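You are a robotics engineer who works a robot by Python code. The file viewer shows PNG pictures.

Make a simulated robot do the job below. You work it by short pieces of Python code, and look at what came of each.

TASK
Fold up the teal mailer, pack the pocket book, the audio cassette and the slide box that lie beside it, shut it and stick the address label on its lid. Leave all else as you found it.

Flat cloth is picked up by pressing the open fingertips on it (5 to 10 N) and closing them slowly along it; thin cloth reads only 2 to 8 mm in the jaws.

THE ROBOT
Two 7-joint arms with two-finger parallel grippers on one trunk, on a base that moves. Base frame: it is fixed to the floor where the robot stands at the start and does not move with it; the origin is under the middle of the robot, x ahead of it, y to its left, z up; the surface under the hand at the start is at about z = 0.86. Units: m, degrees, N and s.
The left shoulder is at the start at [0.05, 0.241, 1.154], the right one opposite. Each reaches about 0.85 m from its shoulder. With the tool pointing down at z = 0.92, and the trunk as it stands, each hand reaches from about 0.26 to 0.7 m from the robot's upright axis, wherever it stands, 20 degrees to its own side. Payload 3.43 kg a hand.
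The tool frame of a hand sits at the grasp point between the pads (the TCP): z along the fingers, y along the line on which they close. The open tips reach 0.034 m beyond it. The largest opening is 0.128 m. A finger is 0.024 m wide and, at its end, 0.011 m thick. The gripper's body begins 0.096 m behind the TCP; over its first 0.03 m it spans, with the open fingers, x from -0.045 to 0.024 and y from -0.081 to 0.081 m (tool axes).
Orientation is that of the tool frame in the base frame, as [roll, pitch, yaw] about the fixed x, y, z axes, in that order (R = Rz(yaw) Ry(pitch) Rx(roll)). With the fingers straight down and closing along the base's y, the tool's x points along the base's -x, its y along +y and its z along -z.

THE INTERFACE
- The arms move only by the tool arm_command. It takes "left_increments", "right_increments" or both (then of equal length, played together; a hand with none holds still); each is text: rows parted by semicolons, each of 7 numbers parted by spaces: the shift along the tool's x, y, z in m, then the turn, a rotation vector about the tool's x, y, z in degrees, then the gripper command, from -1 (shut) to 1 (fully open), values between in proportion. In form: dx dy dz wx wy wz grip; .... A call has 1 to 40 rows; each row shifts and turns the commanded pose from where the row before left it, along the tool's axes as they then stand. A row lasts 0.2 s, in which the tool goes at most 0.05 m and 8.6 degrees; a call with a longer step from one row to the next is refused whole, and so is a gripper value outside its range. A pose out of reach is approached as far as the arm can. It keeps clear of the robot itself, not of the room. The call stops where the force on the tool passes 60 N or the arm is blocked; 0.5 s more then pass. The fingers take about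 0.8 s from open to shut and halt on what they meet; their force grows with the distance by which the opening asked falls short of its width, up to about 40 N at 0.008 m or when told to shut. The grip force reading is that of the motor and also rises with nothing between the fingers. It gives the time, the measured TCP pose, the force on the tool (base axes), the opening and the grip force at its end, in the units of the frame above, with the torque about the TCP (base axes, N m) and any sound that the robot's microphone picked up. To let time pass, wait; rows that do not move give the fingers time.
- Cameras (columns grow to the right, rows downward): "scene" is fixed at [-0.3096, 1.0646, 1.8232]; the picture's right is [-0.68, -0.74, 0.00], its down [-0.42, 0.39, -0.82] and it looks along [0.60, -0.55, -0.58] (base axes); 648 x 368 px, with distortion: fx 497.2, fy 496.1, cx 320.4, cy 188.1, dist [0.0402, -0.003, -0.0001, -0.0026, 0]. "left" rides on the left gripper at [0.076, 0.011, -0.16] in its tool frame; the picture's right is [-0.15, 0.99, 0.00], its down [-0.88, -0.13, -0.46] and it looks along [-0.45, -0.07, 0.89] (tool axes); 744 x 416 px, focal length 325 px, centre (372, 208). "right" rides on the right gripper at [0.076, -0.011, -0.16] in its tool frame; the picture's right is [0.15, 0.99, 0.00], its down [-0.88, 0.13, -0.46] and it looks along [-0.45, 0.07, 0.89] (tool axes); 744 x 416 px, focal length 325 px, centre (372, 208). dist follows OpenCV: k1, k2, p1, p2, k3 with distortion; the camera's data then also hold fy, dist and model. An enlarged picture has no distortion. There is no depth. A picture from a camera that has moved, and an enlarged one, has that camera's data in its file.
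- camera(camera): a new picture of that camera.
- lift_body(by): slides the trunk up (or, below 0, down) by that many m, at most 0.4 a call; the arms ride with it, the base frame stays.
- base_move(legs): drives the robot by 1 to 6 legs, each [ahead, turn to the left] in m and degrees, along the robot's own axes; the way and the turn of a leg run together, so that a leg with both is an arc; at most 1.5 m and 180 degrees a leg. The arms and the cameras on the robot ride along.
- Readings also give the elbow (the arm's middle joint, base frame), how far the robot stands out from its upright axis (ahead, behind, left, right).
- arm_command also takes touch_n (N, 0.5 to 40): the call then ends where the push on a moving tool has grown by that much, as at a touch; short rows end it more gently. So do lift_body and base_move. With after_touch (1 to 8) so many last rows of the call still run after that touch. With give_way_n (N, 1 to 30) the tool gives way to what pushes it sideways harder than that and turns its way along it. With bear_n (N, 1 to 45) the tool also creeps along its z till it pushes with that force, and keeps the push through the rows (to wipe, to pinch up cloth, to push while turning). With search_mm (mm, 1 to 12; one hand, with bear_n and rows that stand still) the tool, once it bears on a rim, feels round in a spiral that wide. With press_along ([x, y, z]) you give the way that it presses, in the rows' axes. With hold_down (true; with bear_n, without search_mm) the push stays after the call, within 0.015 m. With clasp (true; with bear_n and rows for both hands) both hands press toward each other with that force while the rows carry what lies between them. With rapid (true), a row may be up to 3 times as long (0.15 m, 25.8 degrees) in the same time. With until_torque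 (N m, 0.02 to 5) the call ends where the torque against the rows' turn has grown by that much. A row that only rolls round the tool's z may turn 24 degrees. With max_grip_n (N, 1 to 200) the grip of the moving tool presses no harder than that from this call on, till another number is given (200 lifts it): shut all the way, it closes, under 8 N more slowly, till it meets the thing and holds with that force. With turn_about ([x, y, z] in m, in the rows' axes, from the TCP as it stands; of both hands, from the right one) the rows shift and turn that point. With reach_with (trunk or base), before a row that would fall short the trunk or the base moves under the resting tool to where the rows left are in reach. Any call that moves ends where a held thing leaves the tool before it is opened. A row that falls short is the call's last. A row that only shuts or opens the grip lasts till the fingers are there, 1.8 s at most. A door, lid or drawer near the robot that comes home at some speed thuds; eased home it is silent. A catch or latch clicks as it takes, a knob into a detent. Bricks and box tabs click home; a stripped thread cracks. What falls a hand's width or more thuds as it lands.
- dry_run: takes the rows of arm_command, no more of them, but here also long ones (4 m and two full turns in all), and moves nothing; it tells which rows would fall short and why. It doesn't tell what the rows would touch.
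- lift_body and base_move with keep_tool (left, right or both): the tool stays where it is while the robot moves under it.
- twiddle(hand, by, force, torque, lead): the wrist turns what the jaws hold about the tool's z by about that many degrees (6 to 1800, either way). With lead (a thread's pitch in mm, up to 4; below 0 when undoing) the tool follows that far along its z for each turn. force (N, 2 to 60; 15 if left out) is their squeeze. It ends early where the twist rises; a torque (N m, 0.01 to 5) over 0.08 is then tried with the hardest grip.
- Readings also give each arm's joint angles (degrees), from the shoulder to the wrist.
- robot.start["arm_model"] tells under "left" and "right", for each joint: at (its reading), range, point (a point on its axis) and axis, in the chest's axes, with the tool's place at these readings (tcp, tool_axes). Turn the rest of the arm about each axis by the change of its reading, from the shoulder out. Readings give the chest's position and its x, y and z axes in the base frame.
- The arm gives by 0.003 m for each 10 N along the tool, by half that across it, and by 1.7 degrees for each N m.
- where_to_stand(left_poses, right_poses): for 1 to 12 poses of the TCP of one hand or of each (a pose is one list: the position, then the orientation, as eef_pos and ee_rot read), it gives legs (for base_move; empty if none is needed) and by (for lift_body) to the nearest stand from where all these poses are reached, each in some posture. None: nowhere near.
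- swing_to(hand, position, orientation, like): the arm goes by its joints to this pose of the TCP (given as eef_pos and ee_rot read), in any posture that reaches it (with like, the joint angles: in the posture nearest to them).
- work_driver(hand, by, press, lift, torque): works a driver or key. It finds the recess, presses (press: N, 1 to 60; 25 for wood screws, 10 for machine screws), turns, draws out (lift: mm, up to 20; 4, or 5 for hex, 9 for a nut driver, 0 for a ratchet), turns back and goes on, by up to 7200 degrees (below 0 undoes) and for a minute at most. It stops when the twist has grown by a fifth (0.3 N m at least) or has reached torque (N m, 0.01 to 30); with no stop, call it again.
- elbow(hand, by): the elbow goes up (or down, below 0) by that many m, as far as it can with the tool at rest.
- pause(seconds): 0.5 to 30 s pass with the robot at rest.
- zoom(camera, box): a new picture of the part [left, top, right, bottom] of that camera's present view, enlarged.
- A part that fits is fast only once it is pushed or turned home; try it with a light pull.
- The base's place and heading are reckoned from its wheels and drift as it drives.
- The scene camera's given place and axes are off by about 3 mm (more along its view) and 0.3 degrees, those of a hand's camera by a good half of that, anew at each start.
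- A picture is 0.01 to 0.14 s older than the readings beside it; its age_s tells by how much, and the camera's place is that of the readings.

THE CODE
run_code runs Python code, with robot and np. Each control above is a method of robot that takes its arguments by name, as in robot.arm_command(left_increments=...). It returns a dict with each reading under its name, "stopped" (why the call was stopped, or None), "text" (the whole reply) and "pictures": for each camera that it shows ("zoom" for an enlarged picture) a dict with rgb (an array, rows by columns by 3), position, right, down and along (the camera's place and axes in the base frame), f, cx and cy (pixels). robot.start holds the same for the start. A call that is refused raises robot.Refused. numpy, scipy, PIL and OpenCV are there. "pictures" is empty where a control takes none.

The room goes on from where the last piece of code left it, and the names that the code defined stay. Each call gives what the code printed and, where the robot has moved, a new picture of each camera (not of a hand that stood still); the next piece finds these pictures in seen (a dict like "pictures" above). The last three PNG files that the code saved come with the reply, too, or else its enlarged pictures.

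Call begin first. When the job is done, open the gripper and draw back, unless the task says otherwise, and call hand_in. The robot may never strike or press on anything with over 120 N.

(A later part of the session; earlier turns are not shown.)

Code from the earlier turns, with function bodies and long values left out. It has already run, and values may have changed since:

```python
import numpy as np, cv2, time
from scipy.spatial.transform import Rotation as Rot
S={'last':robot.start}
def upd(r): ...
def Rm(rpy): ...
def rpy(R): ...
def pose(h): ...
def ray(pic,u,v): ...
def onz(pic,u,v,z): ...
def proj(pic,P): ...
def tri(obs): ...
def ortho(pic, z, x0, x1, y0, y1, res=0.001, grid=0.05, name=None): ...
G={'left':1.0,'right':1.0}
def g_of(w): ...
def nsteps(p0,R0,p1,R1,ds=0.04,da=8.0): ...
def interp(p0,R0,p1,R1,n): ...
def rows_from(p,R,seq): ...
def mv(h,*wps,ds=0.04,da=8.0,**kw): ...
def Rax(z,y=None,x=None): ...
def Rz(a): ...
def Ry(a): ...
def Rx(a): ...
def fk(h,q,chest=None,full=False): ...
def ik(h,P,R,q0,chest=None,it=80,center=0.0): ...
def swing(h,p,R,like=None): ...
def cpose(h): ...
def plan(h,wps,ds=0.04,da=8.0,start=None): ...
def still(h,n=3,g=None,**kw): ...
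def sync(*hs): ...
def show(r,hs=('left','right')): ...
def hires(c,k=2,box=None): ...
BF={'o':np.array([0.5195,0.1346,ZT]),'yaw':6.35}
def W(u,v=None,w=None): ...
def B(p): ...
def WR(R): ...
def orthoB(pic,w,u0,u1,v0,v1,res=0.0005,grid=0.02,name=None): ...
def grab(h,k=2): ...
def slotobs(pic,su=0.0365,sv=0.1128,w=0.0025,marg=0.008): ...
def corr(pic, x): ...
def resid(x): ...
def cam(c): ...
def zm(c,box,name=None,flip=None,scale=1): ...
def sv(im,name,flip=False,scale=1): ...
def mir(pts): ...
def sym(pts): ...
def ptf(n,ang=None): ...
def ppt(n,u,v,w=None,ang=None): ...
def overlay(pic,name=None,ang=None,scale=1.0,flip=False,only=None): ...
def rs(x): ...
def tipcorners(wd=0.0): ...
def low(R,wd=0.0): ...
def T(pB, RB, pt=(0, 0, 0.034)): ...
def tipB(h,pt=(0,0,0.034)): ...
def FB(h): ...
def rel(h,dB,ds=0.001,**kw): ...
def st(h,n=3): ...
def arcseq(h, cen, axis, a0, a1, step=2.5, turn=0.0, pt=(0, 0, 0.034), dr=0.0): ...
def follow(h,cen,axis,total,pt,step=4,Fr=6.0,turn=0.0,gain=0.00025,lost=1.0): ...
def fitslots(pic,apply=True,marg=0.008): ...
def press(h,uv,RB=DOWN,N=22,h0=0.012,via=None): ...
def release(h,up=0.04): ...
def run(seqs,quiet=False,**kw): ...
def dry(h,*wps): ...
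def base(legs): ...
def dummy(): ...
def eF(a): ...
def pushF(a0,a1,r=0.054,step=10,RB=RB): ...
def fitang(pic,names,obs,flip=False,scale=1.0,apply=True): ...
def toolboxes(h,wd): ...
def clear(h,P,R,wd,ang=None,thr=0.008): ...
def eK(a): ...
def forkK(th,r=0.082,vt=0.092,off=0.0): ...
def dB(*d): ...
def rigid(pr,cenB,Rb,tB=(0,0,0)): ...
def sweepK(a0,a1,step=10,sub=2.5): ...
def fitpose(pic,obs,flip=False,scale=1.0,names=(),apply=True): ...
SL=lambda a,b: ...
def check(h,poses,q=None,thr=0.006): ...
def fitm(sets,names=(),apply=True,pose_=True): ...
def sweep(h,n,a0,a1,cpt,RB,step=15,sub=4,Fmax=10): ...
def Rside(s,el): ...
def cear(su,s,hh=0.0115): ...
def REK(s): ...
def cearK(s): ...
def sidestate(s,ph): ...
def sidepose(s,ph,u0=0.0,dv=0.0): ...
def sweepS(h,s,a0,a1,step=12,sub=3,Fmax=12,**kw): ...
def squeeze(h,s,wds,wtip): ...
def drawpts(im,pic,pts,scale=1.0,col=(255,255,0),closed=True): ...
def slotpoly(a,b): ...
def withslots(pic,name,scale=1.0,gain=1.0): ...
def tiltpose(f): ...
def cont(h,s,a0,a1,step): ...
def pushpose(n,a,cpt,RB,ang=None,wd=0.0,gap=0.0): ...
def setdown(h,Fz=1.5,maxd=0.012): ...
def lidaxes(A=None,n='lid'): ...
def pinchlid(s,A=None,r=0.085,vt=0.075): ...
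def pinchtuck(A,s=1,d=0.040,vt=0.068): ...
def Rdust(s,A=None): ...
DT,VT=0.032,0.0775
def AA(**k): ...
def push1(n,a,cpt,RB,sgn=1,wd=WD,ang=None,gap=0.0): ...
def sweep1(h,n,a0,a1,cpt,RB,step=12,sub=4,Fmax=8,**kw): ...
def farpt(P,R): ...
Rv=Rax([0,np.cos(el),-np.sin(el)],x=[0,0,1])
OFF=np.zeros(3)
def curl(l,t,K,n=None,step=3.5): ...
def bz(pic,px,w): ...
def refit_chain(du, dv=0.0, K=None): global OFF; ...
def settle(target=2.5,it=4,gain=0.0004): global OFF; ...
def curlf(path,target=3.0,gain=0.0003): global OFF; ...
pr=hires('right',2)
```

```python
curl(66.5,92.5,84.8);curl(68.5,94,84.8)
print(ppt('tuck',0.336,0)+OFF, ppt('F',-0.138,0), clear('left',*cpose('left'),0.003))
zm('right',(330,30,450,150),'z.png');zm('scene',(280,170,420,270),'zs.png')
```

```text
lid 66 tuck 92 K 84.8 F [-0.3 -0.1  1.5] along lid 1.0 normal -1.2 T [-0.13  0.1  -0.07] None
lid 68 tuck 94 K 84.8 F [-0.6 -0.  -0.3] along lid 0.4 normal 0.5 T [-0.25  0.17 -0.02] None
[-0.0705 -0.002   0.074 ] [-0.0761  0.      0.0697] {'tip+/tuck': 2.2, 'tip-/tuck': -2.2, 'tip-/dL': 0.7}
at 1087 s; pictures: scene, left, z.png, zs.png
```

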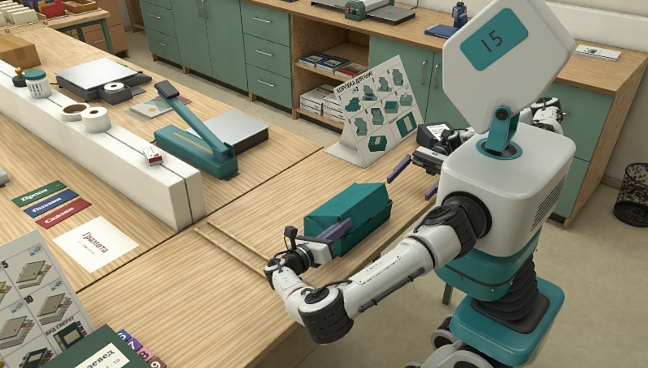

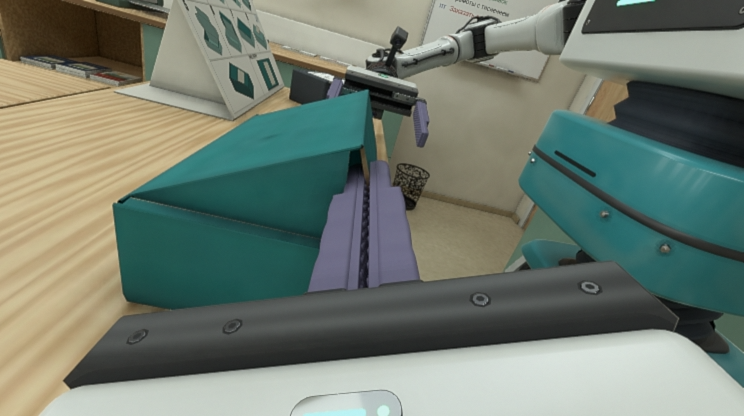

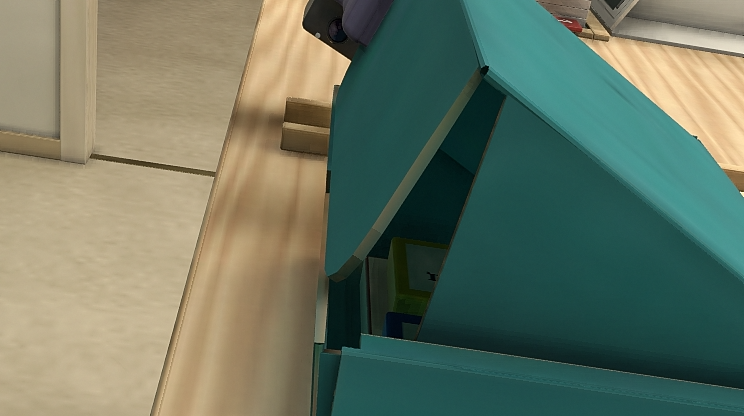

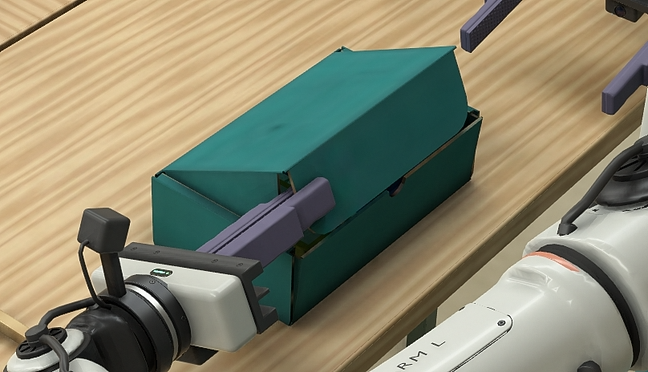

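```python
curl(68.5,96,84.8);zm('right',(330,30,450,150),'z0.png')
curl(70,96,84.8);curl(71.5,95.5,84.8)
print(ppt('tuck',0.336,0)+OFF, clear('left',*cpose('left'),0.005))
zm('right',(330,30,450,150),'z.png');zm('scene',(280,170,420,270),'zs.png')
```

```text
lid 68 tuck 96 K 84.8 F [-1.3  0.3 -0.7] along lid 0.8 normal 1.2 T [-0.06  0.3  -0.16] None
lid 70 tuck 96 K 84.8 F [-0.2  0.9  2.8] along lid 1.4 normal -2.4 T [ 0.11  0.38 -0.15] None
lid 72 tuck 96 K 84.8 F [-1.5  1.8  9.4] along lid 5.2 normal -8.0 T [ 0.03  0.44 -0.21] None
[-0.0689 -0.002   0.0659] {'tip+/tuck': 3.2, 'tip-/tuck': -1.2, 'fin-/eFL': 7.1, 'tip-/dL': -0.9, 'tip-/SL': 7.9, 'fin-/SL': 3.4, 'tip-/pL': 7.5, 'fin-/pL': 3.5, 'tip-/IL': 7.5, 'fin-/IL': 6.8}
at 1091 s; pictures: scene, left, z0.png, z.png, zs.png
```

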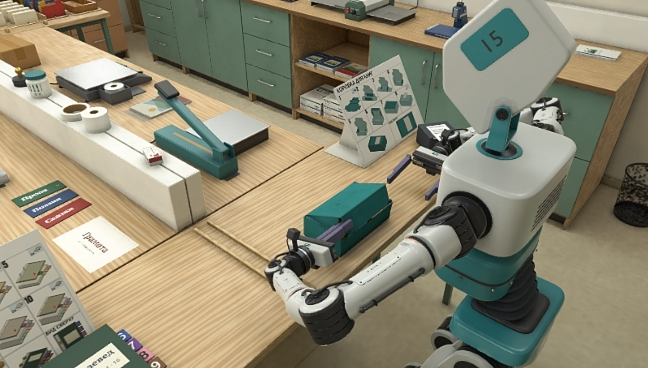

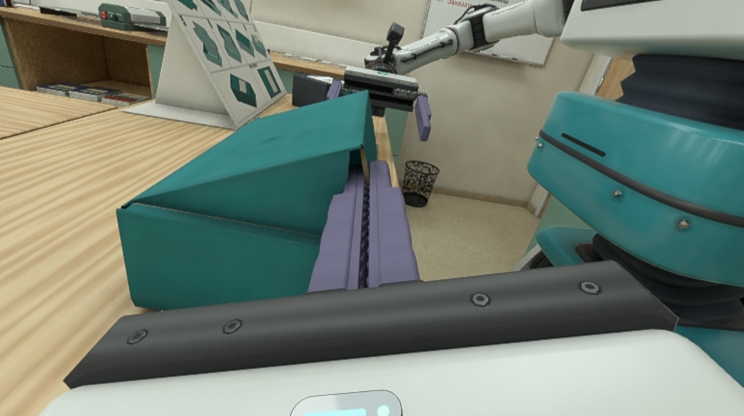

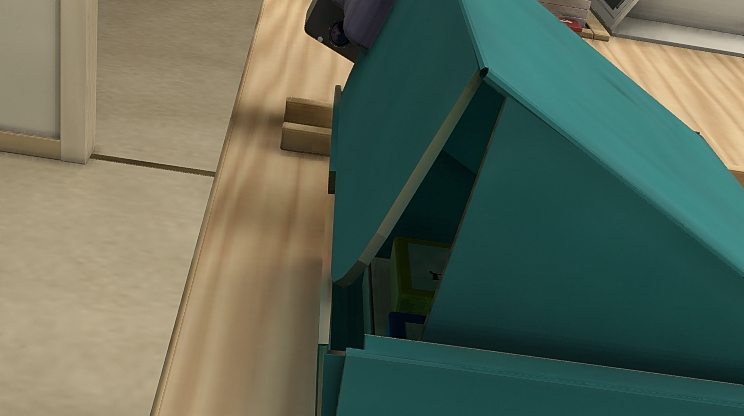

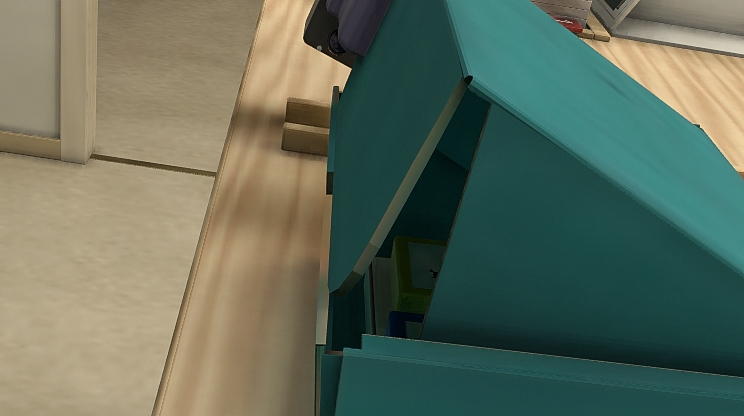

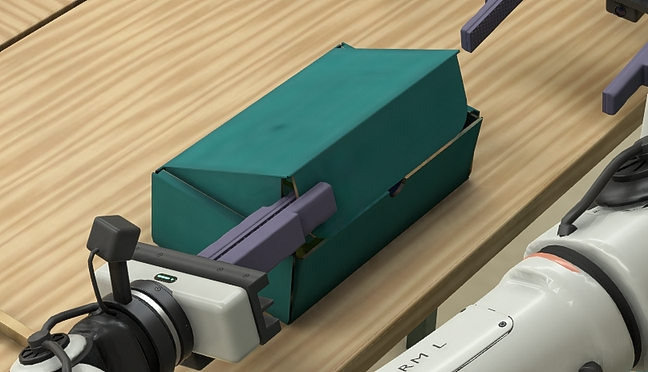

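```python
def onv(pic,px,v):
    o,d=ray(pic,px[0],px[1]);oB=B(o);dBv=B(o+d)-oB;return oB+dBv*(v-oB[1])/dBv[1]
z=zm('right',(330,30,450,150),'z.png')
print('crease corner',onv(z,(468,80),-0.110).round(4),'model',(ppt('lid',0.273,-0.108)+OFF).round(4))
print('tip corner',onv(z,(334,291),-0.087).round(4),'model',(ppt('tuck',0.336,-0.085)+OFF).round(4))
print('F top',onv(z,(321,345),-0.1158).round(4),'model',ppt('F',-0.138,-0.1158).round(4))
Pc,Rc=cpose('left');Pm,Rm_=pose('left')
print('pose err mm',(B(Pm)-B(Pc))*1000,Rz(-BF['yaw'])@Rot.from_matrix(Rm_@Rc.T).as_rotvec(degrees=True))
z2=zm('scene',(325,205,385,255),'zs.png')
z3=zm('right',(360,90,410,140),'z3.png')
```

```text
crease corner [-0.0532 -0.11    0.1301] model [-0.0492 -0.11    0.1258]
tip corner [-0.0728 -0.087   0.0714] model [-0.0689 -0.087   0.0659]
F top [-0.0753 -0.1158  0.0698] model [-0.0761 -0.1158  0.0697]
pose err mm [-1.9294  0.0017  4.7116] [ 0.0625 -0.      0.1195]
at 1091 s; pictures: z.png, zs.png, z3.png
```

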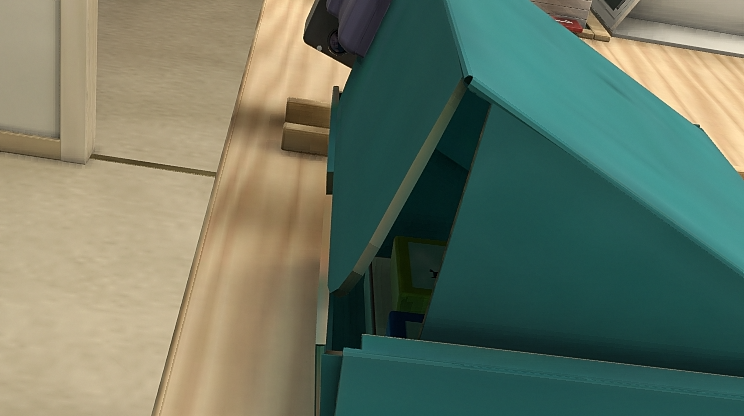

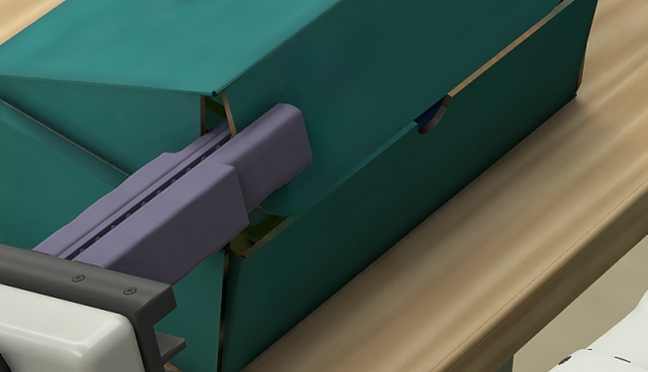

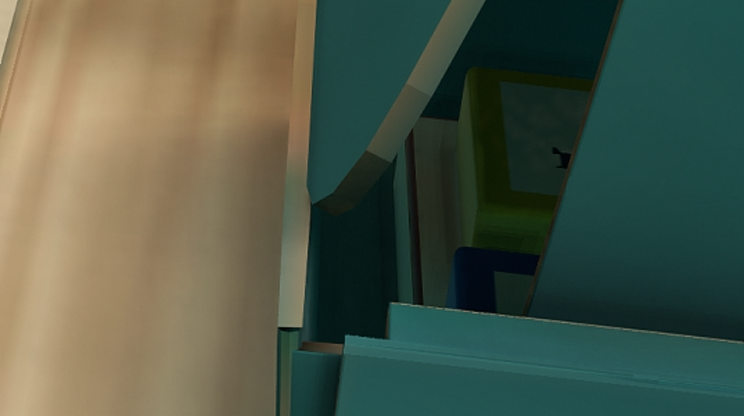

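```python
def drawtool(pic,h,wd,name,ang=None,scale=1.0):
    im=overlay(pic,None,ang,scale);P,R=pose(h)
    for k,(lo,hi) in toolboxes(h,wd).items():
        cs=np.array([[x,y,z] for x in (lo[0],hi[0]) for y in (lo[1],hi[1]) for z in (lo[2],hi[2])])@R.T+P
        uv=proj(pic,cs)*scale
        for i in range(8):
            for b in (1,2,4):
                if not i&b: cv2.line(im,tuple(np.round(uv[i]).astype(int).tolist()),tuple(np.round(uv[i|b]).astype(int).tolist()),(255,255,0),1,cv2.LINE_AA)
    sv(im,name)
z2=zm('scene',(270,195,380,285));drawtool(z2,'left',0.002,'zs.png',scale=2)
sv(cv2.resize(z2['rgb'],None,fx=2,fy=2,interpolation=cv2.INTER_CUBIC),'zs2.png')
print(S['last']['left_elbow'],B(S['last']['left_elbow']),tipB('left'),S['last']['left_joint angles'])
print(S['last']['text'])
curl(70,95.5,84.8)
Pc,Rc=cpose('left');Pm,Rm_=pose('left')
print('pose err mm',(B(Pm)-B(Pc))*1000,Rz(-BF['yaw'])@Rot.from_matrix(Rm_@Rc.T).as_rotvec(degrees=True))
```

```text
[0.1414, 0.6313, 1.0972] [-0.3017  0.4563  0.2372] [-0.0611  0.0755  0.1001] [53.5, 75.6, -84.1, 101.4, -1.7, 64.3, -101.7]
time: 1090.5
left_eef_pos: [0.4162, 0.3109, 0.9601]
left_ee_rot: [90.2, -71.8, 5.8]
left_force: [-1.7, 1.6, 9.4]
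left_mean force: [-1.85, 1.51, 9.09]
left_torque: [-0.02, 0.44, -0.21]
left_gripper_width: 0.0016
left_finger_force: 40.4
left_joint angles: [53.5, 75.6, -84.1, 101.4, -1.7, 64.3, -101.7]
left_elbow: [0.1414, 0.6313, 1.0972]
right_eef_pos: [0.4359, -0.0243, 0.9415]
right_ee_rot: [-178.9, -78.2, 94.8]
right_force: [0.1, 0.7, -0.4]
right_mean force: [0.26, 0.07, -0.11]
right_torque: [0.0, 0.02, -0.03]
right_gripper_width: 0.1277
right_finger_force: 0.1
right_joint angles: [57.9, 76.5, -86.1, 112.3, -15.0, 49.4, -108.7]
right_elbow: [0.2539, -0.4333, 1.1099]
left joints allow a turn about the tool's z of: [70.0, -290.0]
trunk travel left (down, up): [-0.326, 0.075]
robot x, y, heading: [0.0684, 0.0864, 5.9]
stands out: [0.438, 0.28, 0.596, 0.6]
chest position: [0.0681, 0.0853, 1.1559]
chest axes: [[0.9946, 0.1037, 0.0007], [-0.1037, 0.9946, 0.0001], [-0.0007, -0.0002, 1.0]]
lid 70 tuck 96 K 84.8 F [ 0.4 -0.1  2.4] along lid 0.7 normal -2.3 T [-0.02  0.17 -0.02] None
pose err mm [-0.3753  0.0751  1.3342] [ 0.0337 -0.1     0.2237]
at 1092 s; pictures: scene, zs.png, zs2.png
```

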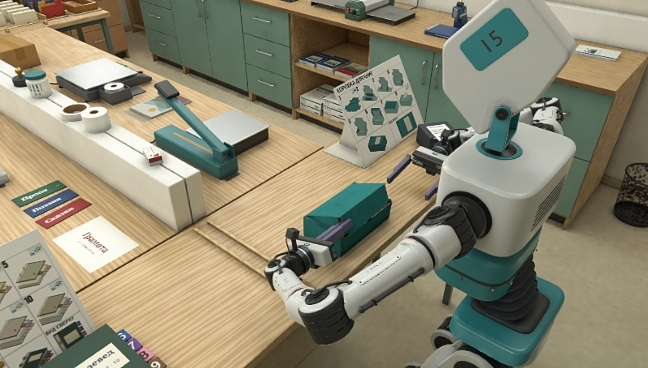

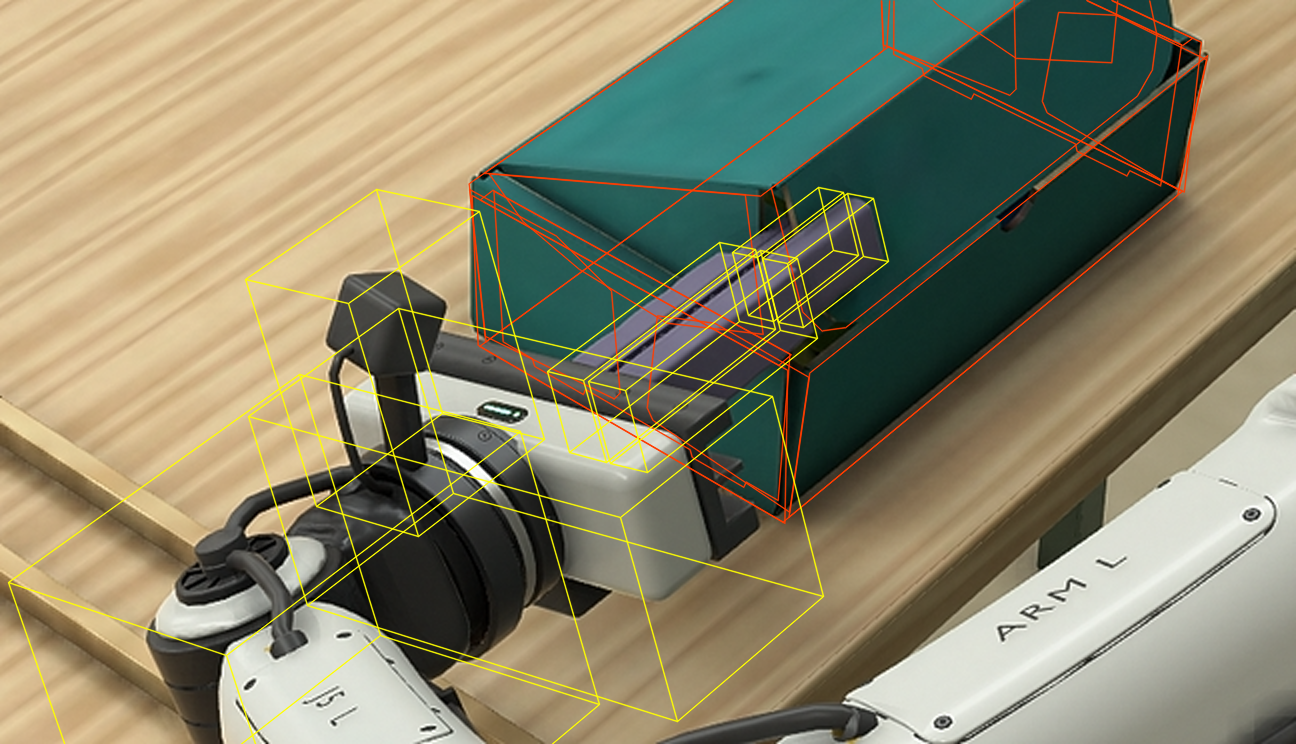

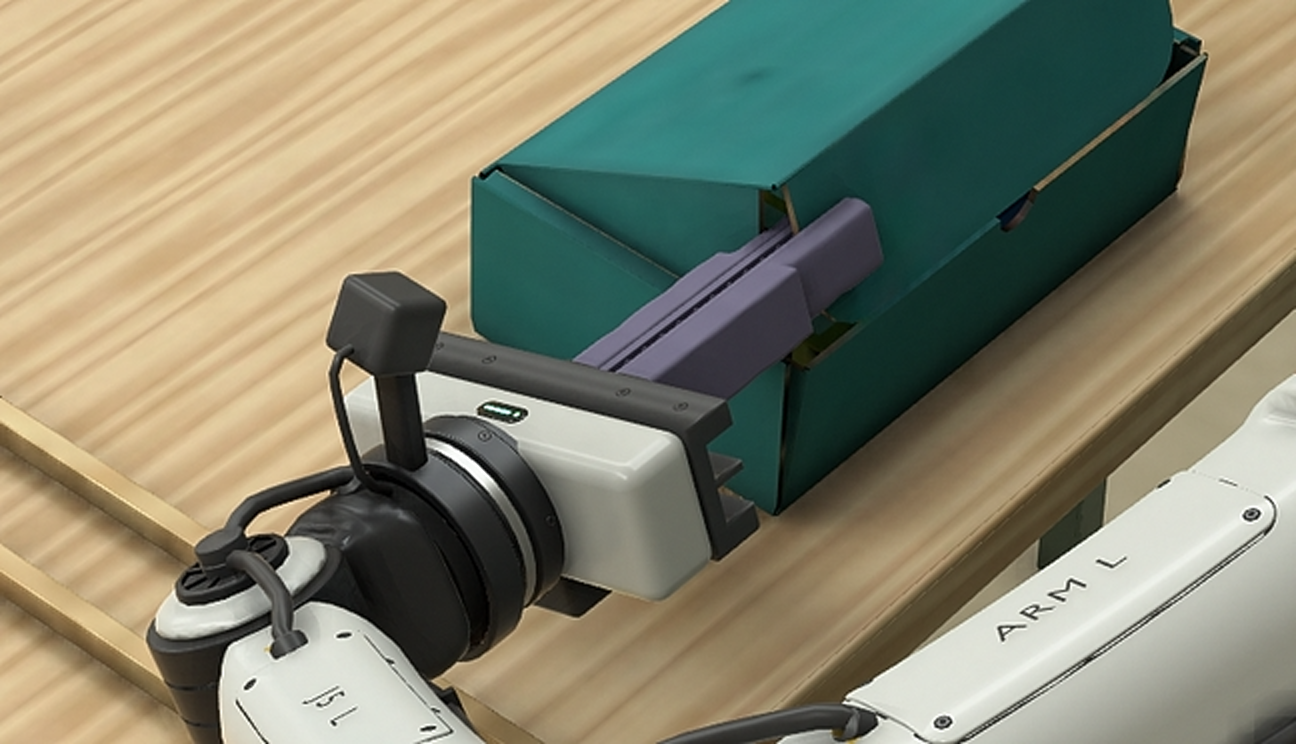

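```python
def tipinfo():
    P,R=pose('left');RB=Rz(-BF['yaw'])@R;t=tipB('left');print('   meas tuck tip',(t+RB@[-(0.063-DT),0,0]).round(4))
curl(68.5,95.5,84.8);tipinfo()
curl(68.5,98.5,84.8);tipinfo()
zm('right',(330,30,450,150),'z0.png')
for l in (69.3,70.1,70.9,71.7):
    curl(l,98.5,84.8);tipinfo()
    if np.linalg.norm(FB('left'))>5: break
zm('right',(330,30,450,150),'z.png');zm('scene',(325,205,385,255),'zs.png')
```

```text
lid 68 tuck 96 K 84.8 F [-0.8  0.2 -1.7] along lid -0.1 normal 1.9 T [-0.02  0.24 -0.02] None
   meas tuck tip [-0.0706  0.0752  0.0739]
lid 68 tuck 98 K 84.8 F [ 0.1 -0.4 -0.3] along lid -0.2 normal 0.2 T [-0.03  0.24 -0.12] None
   meas tuck tip [-0.0673  0.0761  0.0724]
lid 69 tuck 98 K 84.8 F [-0.5  0.3 -1.8] along lid -0.4 normal 1.8 T [-0.15  0.3  -0.1 ] None
   meas tuck tip [-0.0672  0.0757  0.0706]
lid 70 tuck 98 K 84.8 F [-0.4 -0.2  1.6] along lid 1.1 normal -1.3 T [-0.13  0.29 -0.08] None
   meas tuck tip [-0.0674  0.0757  0.0703]
lid 71 tuck 98 K 84.8 F [-2.4  1.1  6.7] along lid 4.9 normal -5.1 T [-0.07  0.45 -0.07] None
   meas tuck tip [-0.0682  0.076   0.0696]
at 1097 s; pictures: scene, left, z0.png, z.png, zs.png
```

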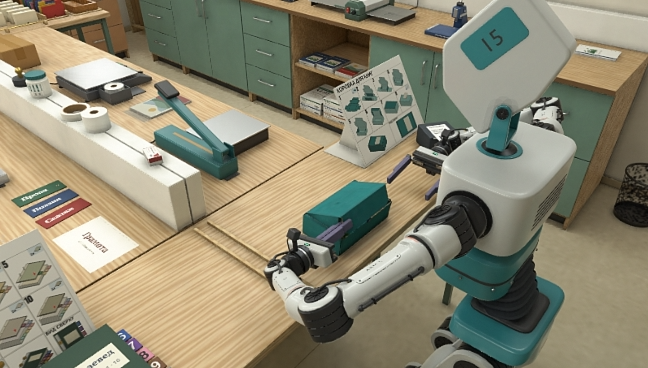

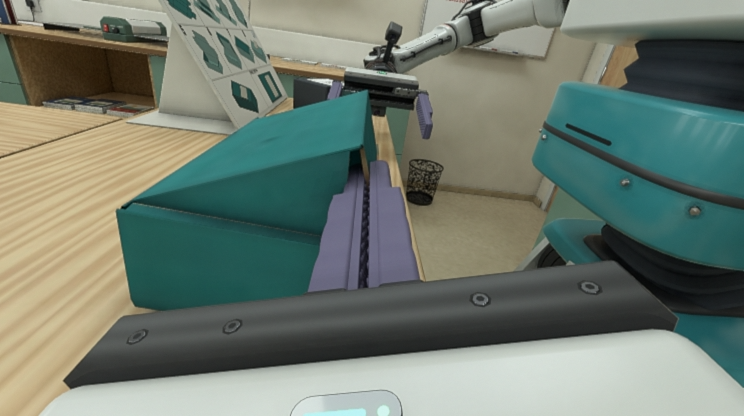

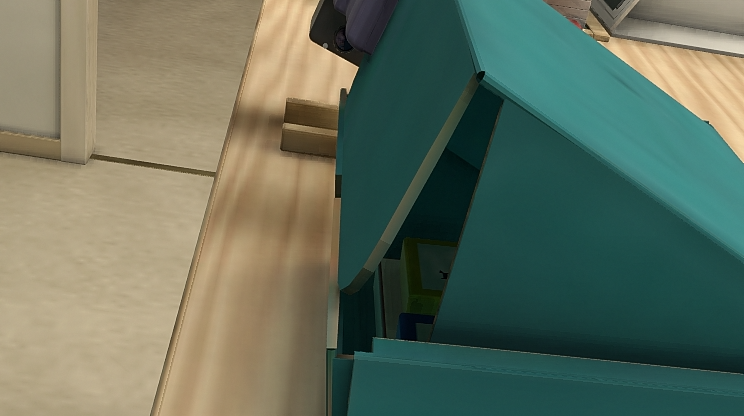

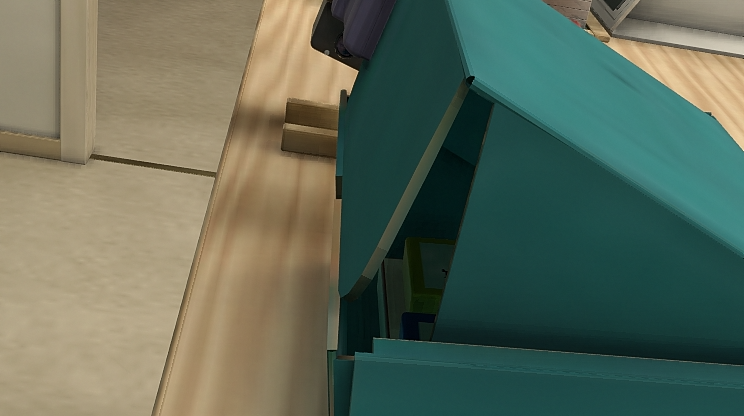

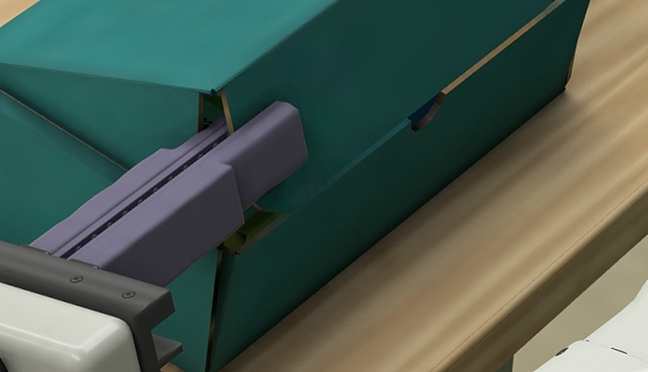

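```python
curl(68,96,84.8);curl(67.5,94.5,84.8);tipinfo()
pr=hires('right',2);overlay(pr,'ov_r.png');zm('right',(470,110,590,230),'zk.png')
def Rback(yaw=15,el=50,x=(-1,0,0)):
    y,e=np.radians(yaw),np.radians(el)
    return Rax([-np.sin(y),np.cos(y)*np.cos(e),-np.cos(y)*np.sin(e)],x=list(x))
RBk=Rback()
Areal=AA(K=89,lid=63.5)
pl_=[('up',T([-0.03,-0.2,0.15],Rv),0,Areal),('mid',T([0.06,-0.17,0.15],Rot.from_rotvec(0.5*Rot.from_matrix(RBk@Rv.T).as_rotvec()).as_matrix()@Rv),0,Areal),('over',T([0.115,-0.09,0.10],RBk),0,Areal),('low',T([0.105,-0.03,0.014],RBk),0,Areal),('at',T([0.087,-0.03,0.014],RBk),0,Areal)]
check('right',pl_,thr=0.012)
r=dry('right',*[p[1] for p in pl_])
for lab,(P,R),_,_ in pl_: 
    try: print(lab,farpt(P,R))
    except Exception as e: print(lab,'-')
```

```text
lid 68 tuck 96 K 84.8 F [ 0.4  0.9 -0.3] along lid -0.5 normal 0.1 T [0.02 0.17 0.13] None
lid 68 tuck 94 K 84.8 F [-0.2  0.  -1.1] along lid -0.3 normal 1.1 T [-0.2   0.24  0.15] None
   meas tuck tip [-0.0711  0.0747  0.0768]
up [ 68.  75. -82. 108. -17.  55. -94.]  {}
mid [  80.   44.  -79.   72.  -35.   82. -119.]  {}
over [  86.   18.  -80.   51.  -57.   87. -153.]  {}
low [  78.   11.  -82.   48.  -60.   78. -155.]  {'tip+/table': 11.6, 'tip-/table': 4.6}
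at [  78.   15.  -83.   56.  -61.   75. -151.]  {'tip-/floor': 8.3, 'tip+/K': 4.1, 'tip-/K': 4.3, 'tip+/table': 11.6, 'tip-/table': 4.6}
every row is in reach
up [ 0.051 -0.337  0.133]
mid [ 0.199 -0.309  0.248]
over [ 0.244 -0.317  0.296]
low [ 0.141 -0.273  0.229]
at [ 0.123 -0.273  0.229]
at 1100 s; pictures: scene, left, ov_r.png, zk.png
```

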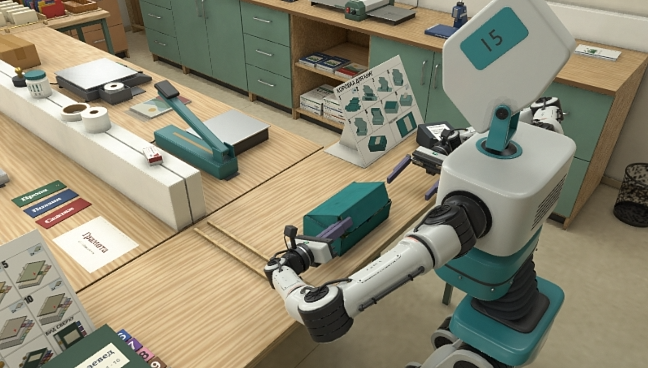

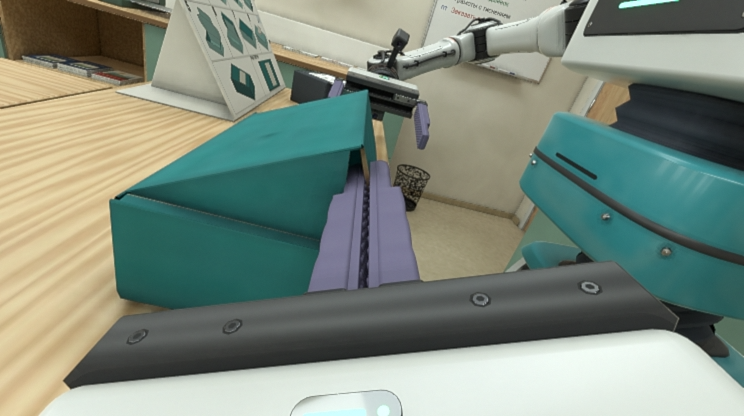

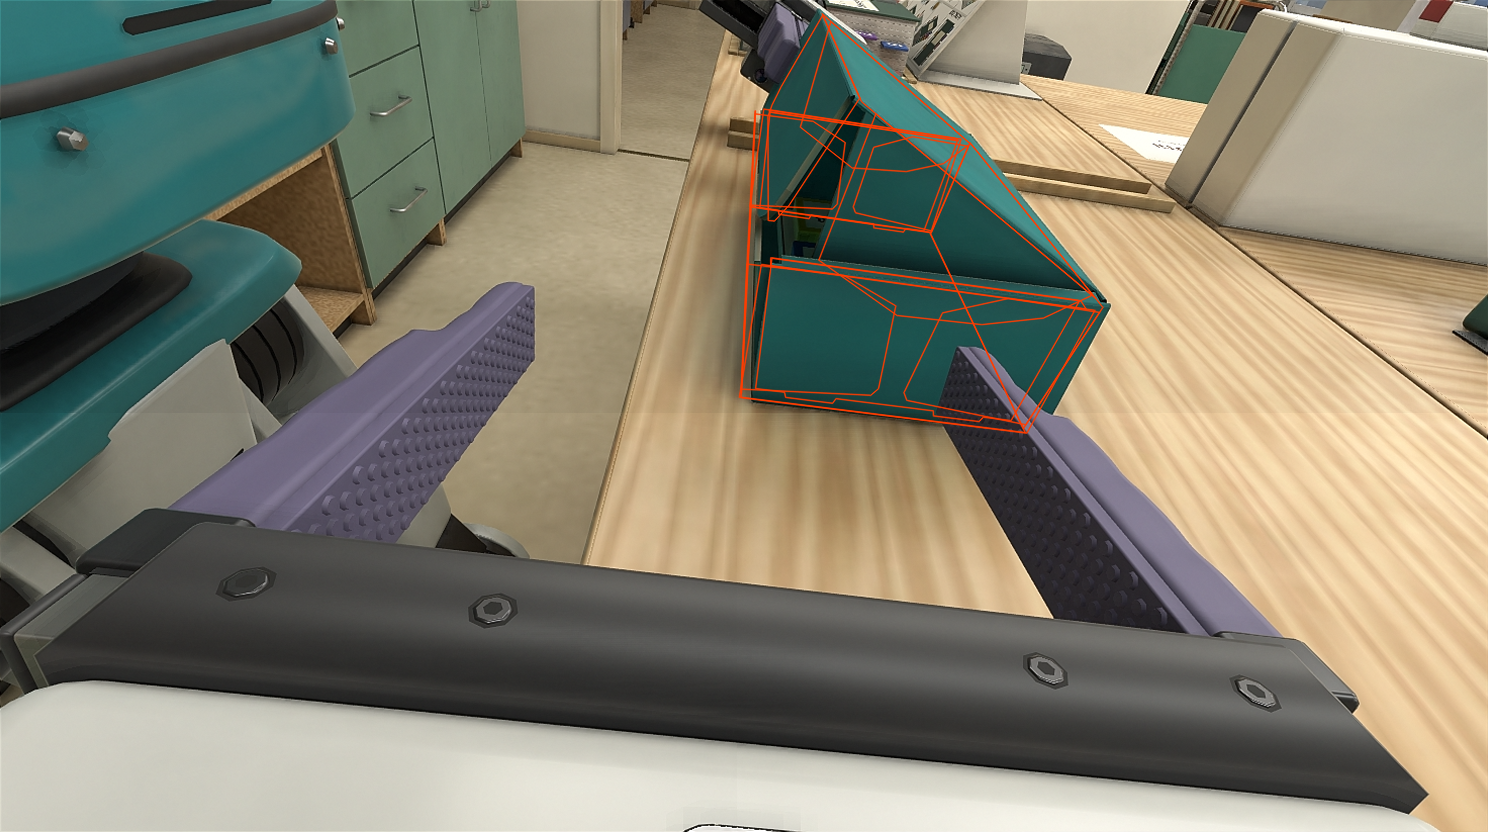

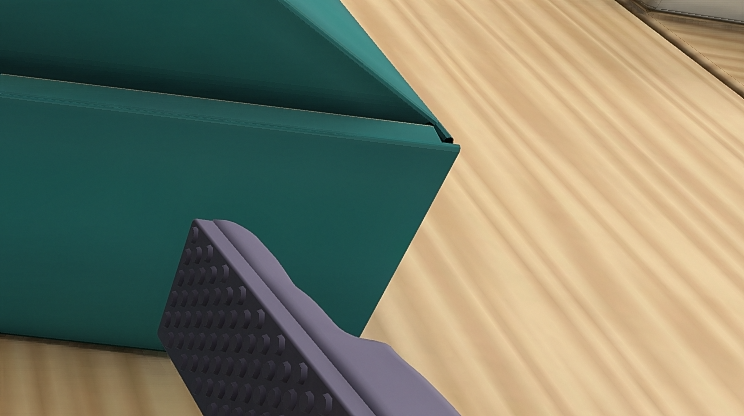

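```python
ps_=hires('scene',2)
b0=bz(ps_,(731,334),0.0);b1=bz(ps_,(836,262),0.0);print('sheet bottom corners',b0.round(3),b1.round(3))
t0=onv(ps_,(664,178),b0[1]);print('top-left',t0.round(3))
SHEET=np.array([b0+(b1-b0)*a+(t0-b0)*b for a in np.linspace(0,1,30) for b in np.linspace(0,1,22)])
SHEETW=np.array([W(p) for p in SHEET])
def dsheet(h,P,R,wd=0):
    Q=(SHEETW-P)@R;m=9
    for k,(lo,hi) in toolboxes(h,wd).items():
        c_=(np.array(lo)+hi)/2;hw=(np.array(hi)-lo)/2;d=np.abs(Q-c_)-hw
        m=min(m,(np.linalg.norm(np.maximum(d,0),axis=1)+np.minimum(d.max(1),0)).min())
    return round(float(m),3)
RBk=Rback(12,52)
Areal=AA(K=92,lid=61.5)
Rh=Rot.from_rotvec(0.5*Rot.from_matrix(RBk@Rv.T).as_rotvec()).as_matrix()@Rv
pl_=[('up',T([-0.03,-0.18,0.16],Rv),0,Areal),('mid',T([0.03,-0.10,0.17],Rh),0,Areal),('over',T([0.09,-0.02,0.14],RBk),0,Areal),('o2',T([0.112,-0.02,0.08],RBk),0,Areal),('low',T([0.108,-0.02,0.016],RBk),0,Areal)]
check('right',pl_+[('at',T([0.087,-0.02,0.016],RBk),0,Areal)],thr=0.015)
r=dry('right',*[p[1] for p in pl_])
print([dsheet('right',s[0],s[1]) for s in plan('right',[p[1] for p in pl_])])
```

```text
sheet bottom corners [ 0.164 -0.308  0.   ] [ 0.166 -0.663  0.   ]
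top-left [ 0.325 -0.308  0.253]
up [ 70.  73. -82. 111. -18.  51. -91.]  {}
mid [  84.   42.  -80.   85.  -38.   70. -108.]  {}
over [  91.   15.  -81.   61.  -58.   80. -139.]  {}
o2 [  86.   12.  -83.   53.  -60.   78. -147.]  {}
low [  80.   11.  -85.   52.  -62.   74. -150.]  {'tip+/table': 14.0, 'tip-/table': 7.3}
at [  79.   15.  -85.   61.  -63.   71. -146.]  {'tip-/floor': 9.9, 'tip+/K': 5.0, 'tip-/K': 4.6, 'fin+/K': 12.6, 'fin-/K': 12.2, 'fin+/lid': 14.5, 'tip+/table': 14.0, 'tip-/table': 7.3}
every row is in reach
[0.168, 0.17, 0.172, 0.163, 0.156, 0.151, 0.148, 0.152, 0.156, 0.155, 0.159, 0.155, 0.151, 0.153, 0.161, 0.143, 0.122, 0.109, 0.097]
at 1100 s; pictures: scene, 1348_zoom.png, 1349_zoom.png, 1350_zoom.png
```

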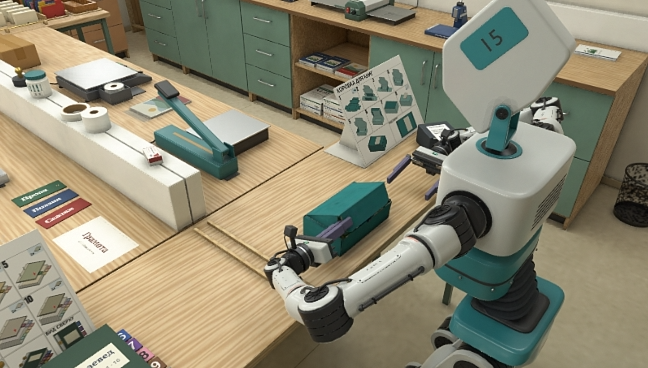

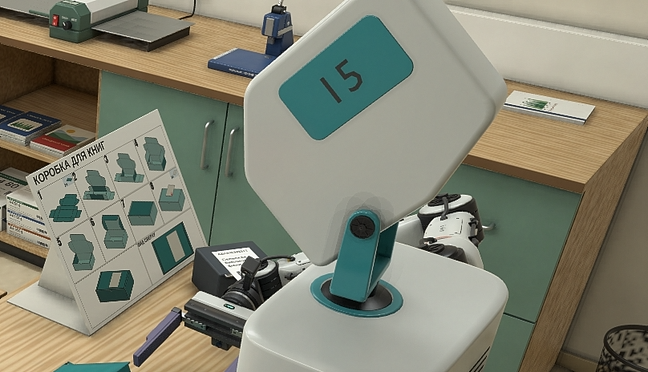

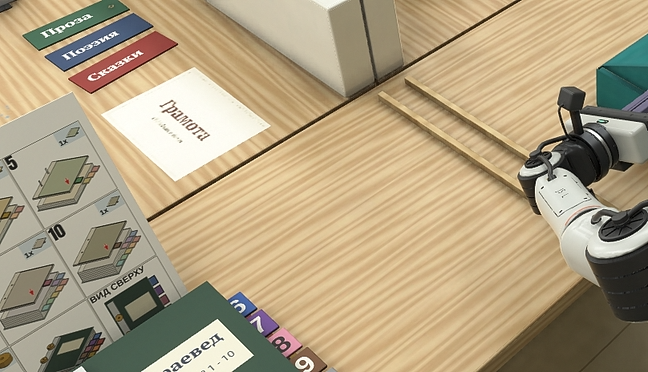

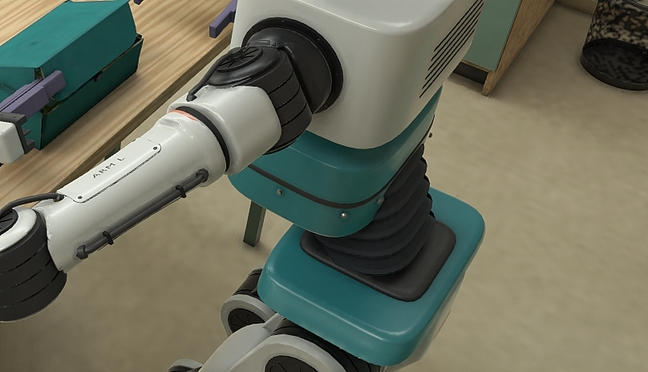

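```python
G['right']=-1
mv('right',*[p[1] for p in pl_[:4]],ds=0.03,quiet=True)
mv('right',pl_[4][1],ds=0.015,quiet=True);still('right',2);st('right');st('left')
zm('scene',(280,160,420,270),'zs0.png')
r=mv('right',T([0.084,-0.02,0.016],RBk),ds=0.002,quiet=True,touch_n=1.5);still('right',3);st('right');st('left');tipinfo()
zm('scene',(325,205,385,255),'zs.png');zm('left',(60,120,260,320),'zl.png')
```

```text
t=1106.1 stop=None
 right p=[0.6061, 0.1787, 0.9025] r=[141.2, -9.4, -166.5] F=[0.2, -0.2, -0.2] T=[0.03, 0.0, 0.0] w=0.0001 gf=28.8 q=[  82   12  -87   52  -58   73 -151] 
right tip [ 0.1071 -0.0208  0.0166] F [-0.6  0.3 -0.3] T [0.03, -0.01, -0.03] w 0.0001
left tip [-0.0589  0.0746  0.1053] F [ 0.3  0.5 -1. ] T [-0.2, 0.14, 0.08] w 0.0016
  (touch)
t=1111.4 stop=None
 right p=[0.5839, 0.1771, 0.9011] r=[141.2, -9.4, -166.5] F=[0.5, 0.3, -1.6] T=[-0.03, 0.04, 0.0] w=0.0001 gf=28.3 q=[  82   16  -88   62  -60   70 -146] 
right tip [ 0.0849 -0.0202  0.0151] F [ 0.5 -0.7 -0.8] T [0.0, -0.05, -0.04] w 0.0001
left tip [-0.0591  0.0746  0.1051] F [ 0.3 -0.6 -1.4] T [-0.13, 0.25, -0.02] w 0.0016
   meas tuck tip [-0.0714  0.0747  0.0766]
at 1113 s; pictures: scene, right, zs0.png, zs.png, zl.png
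```

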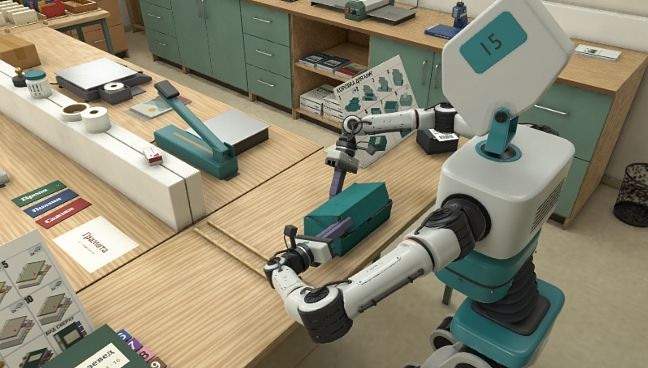

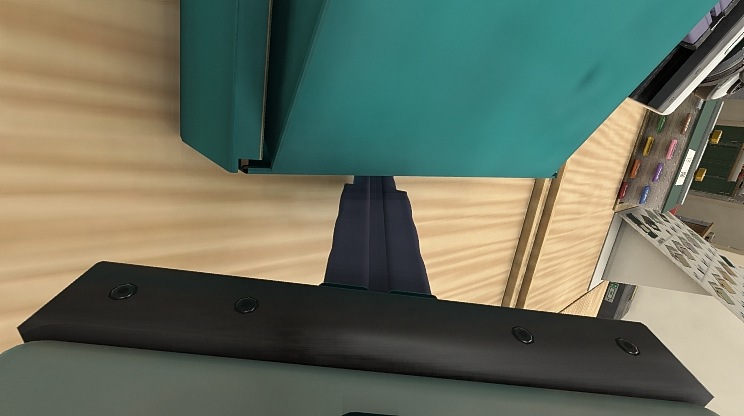

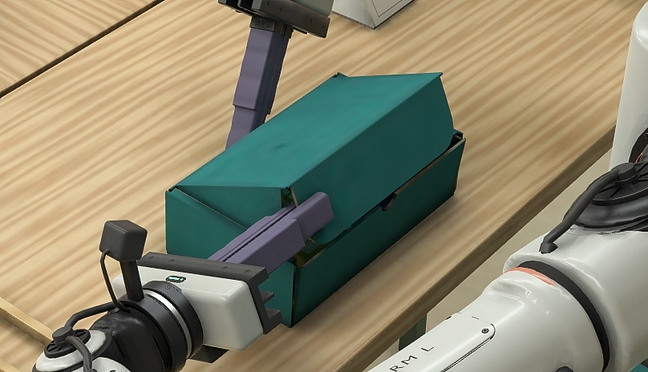

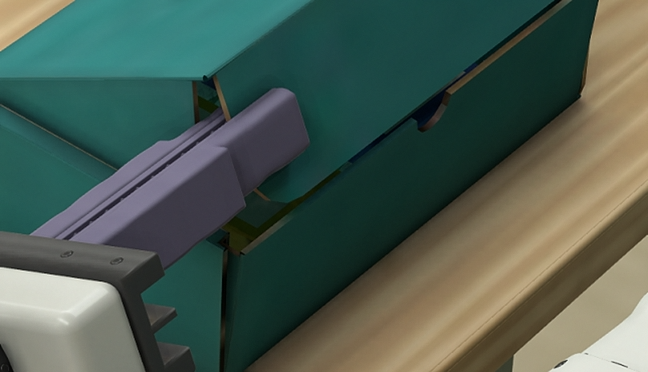

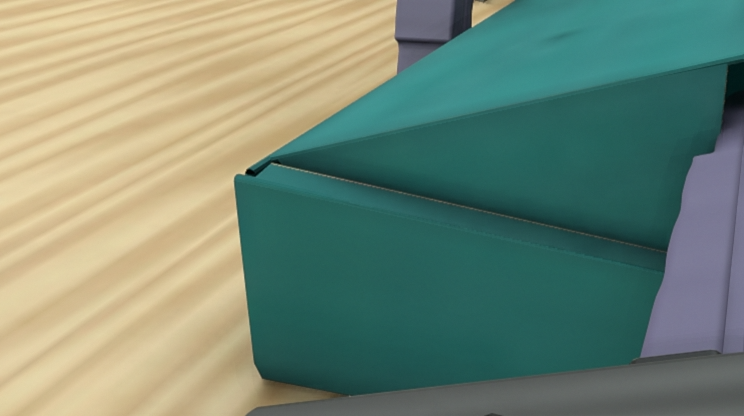

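```python
for u in (0.083,0.081,0.079,0.077):
    P,R=T([u,-0.02,0.016],RBk);run({'right':[(P,R,-1)]*5},quiet=True)
    print(u,tipB('right').round(4),FB('right').round(1),FB('left').round(1));tipinfo()
    if np.linalg.norm(FB('right'))>5.5: break
zm('scene',(325,205,385,255),'zs.png');zm('left',(60,120,260,320),'zl.png');overlay(cam('right'),'ov_r.png',AA(K=88,lid=64.5),2)
```

```text
0.083 [ 0.083  -0.0214  0.0168] [ 1.8  0.2 -0.2] [-0.7 -0.2 -0.6]
   meas tuck tip [-0.0709  0.0758  0.0772]
0.081 [ 0.0827 -0.0192  0.0182] [ 1.9 -0.6  0.1] [-2.8  0.4 -1.2]
   meas tuck tip [-0.0714  0.076   0.0772]
0.079 [ 0.0799 -0.0198  0.0168] [ 3.8 -0.4 -0.9] [-3.7  1.3  0.5]
   meas tuck tip [-0.073   0.0759  0.0764]
0.077 [ 0.0802 -0.0212  0.0171] [6.1 0.2 0.2] [-4.   2.1  1.2]
   meas tuck tip [-0.0736  0.076   0.0764]
at 1117 s; pictures: scene, right, zs.png, zl.png, ov_r.png
```

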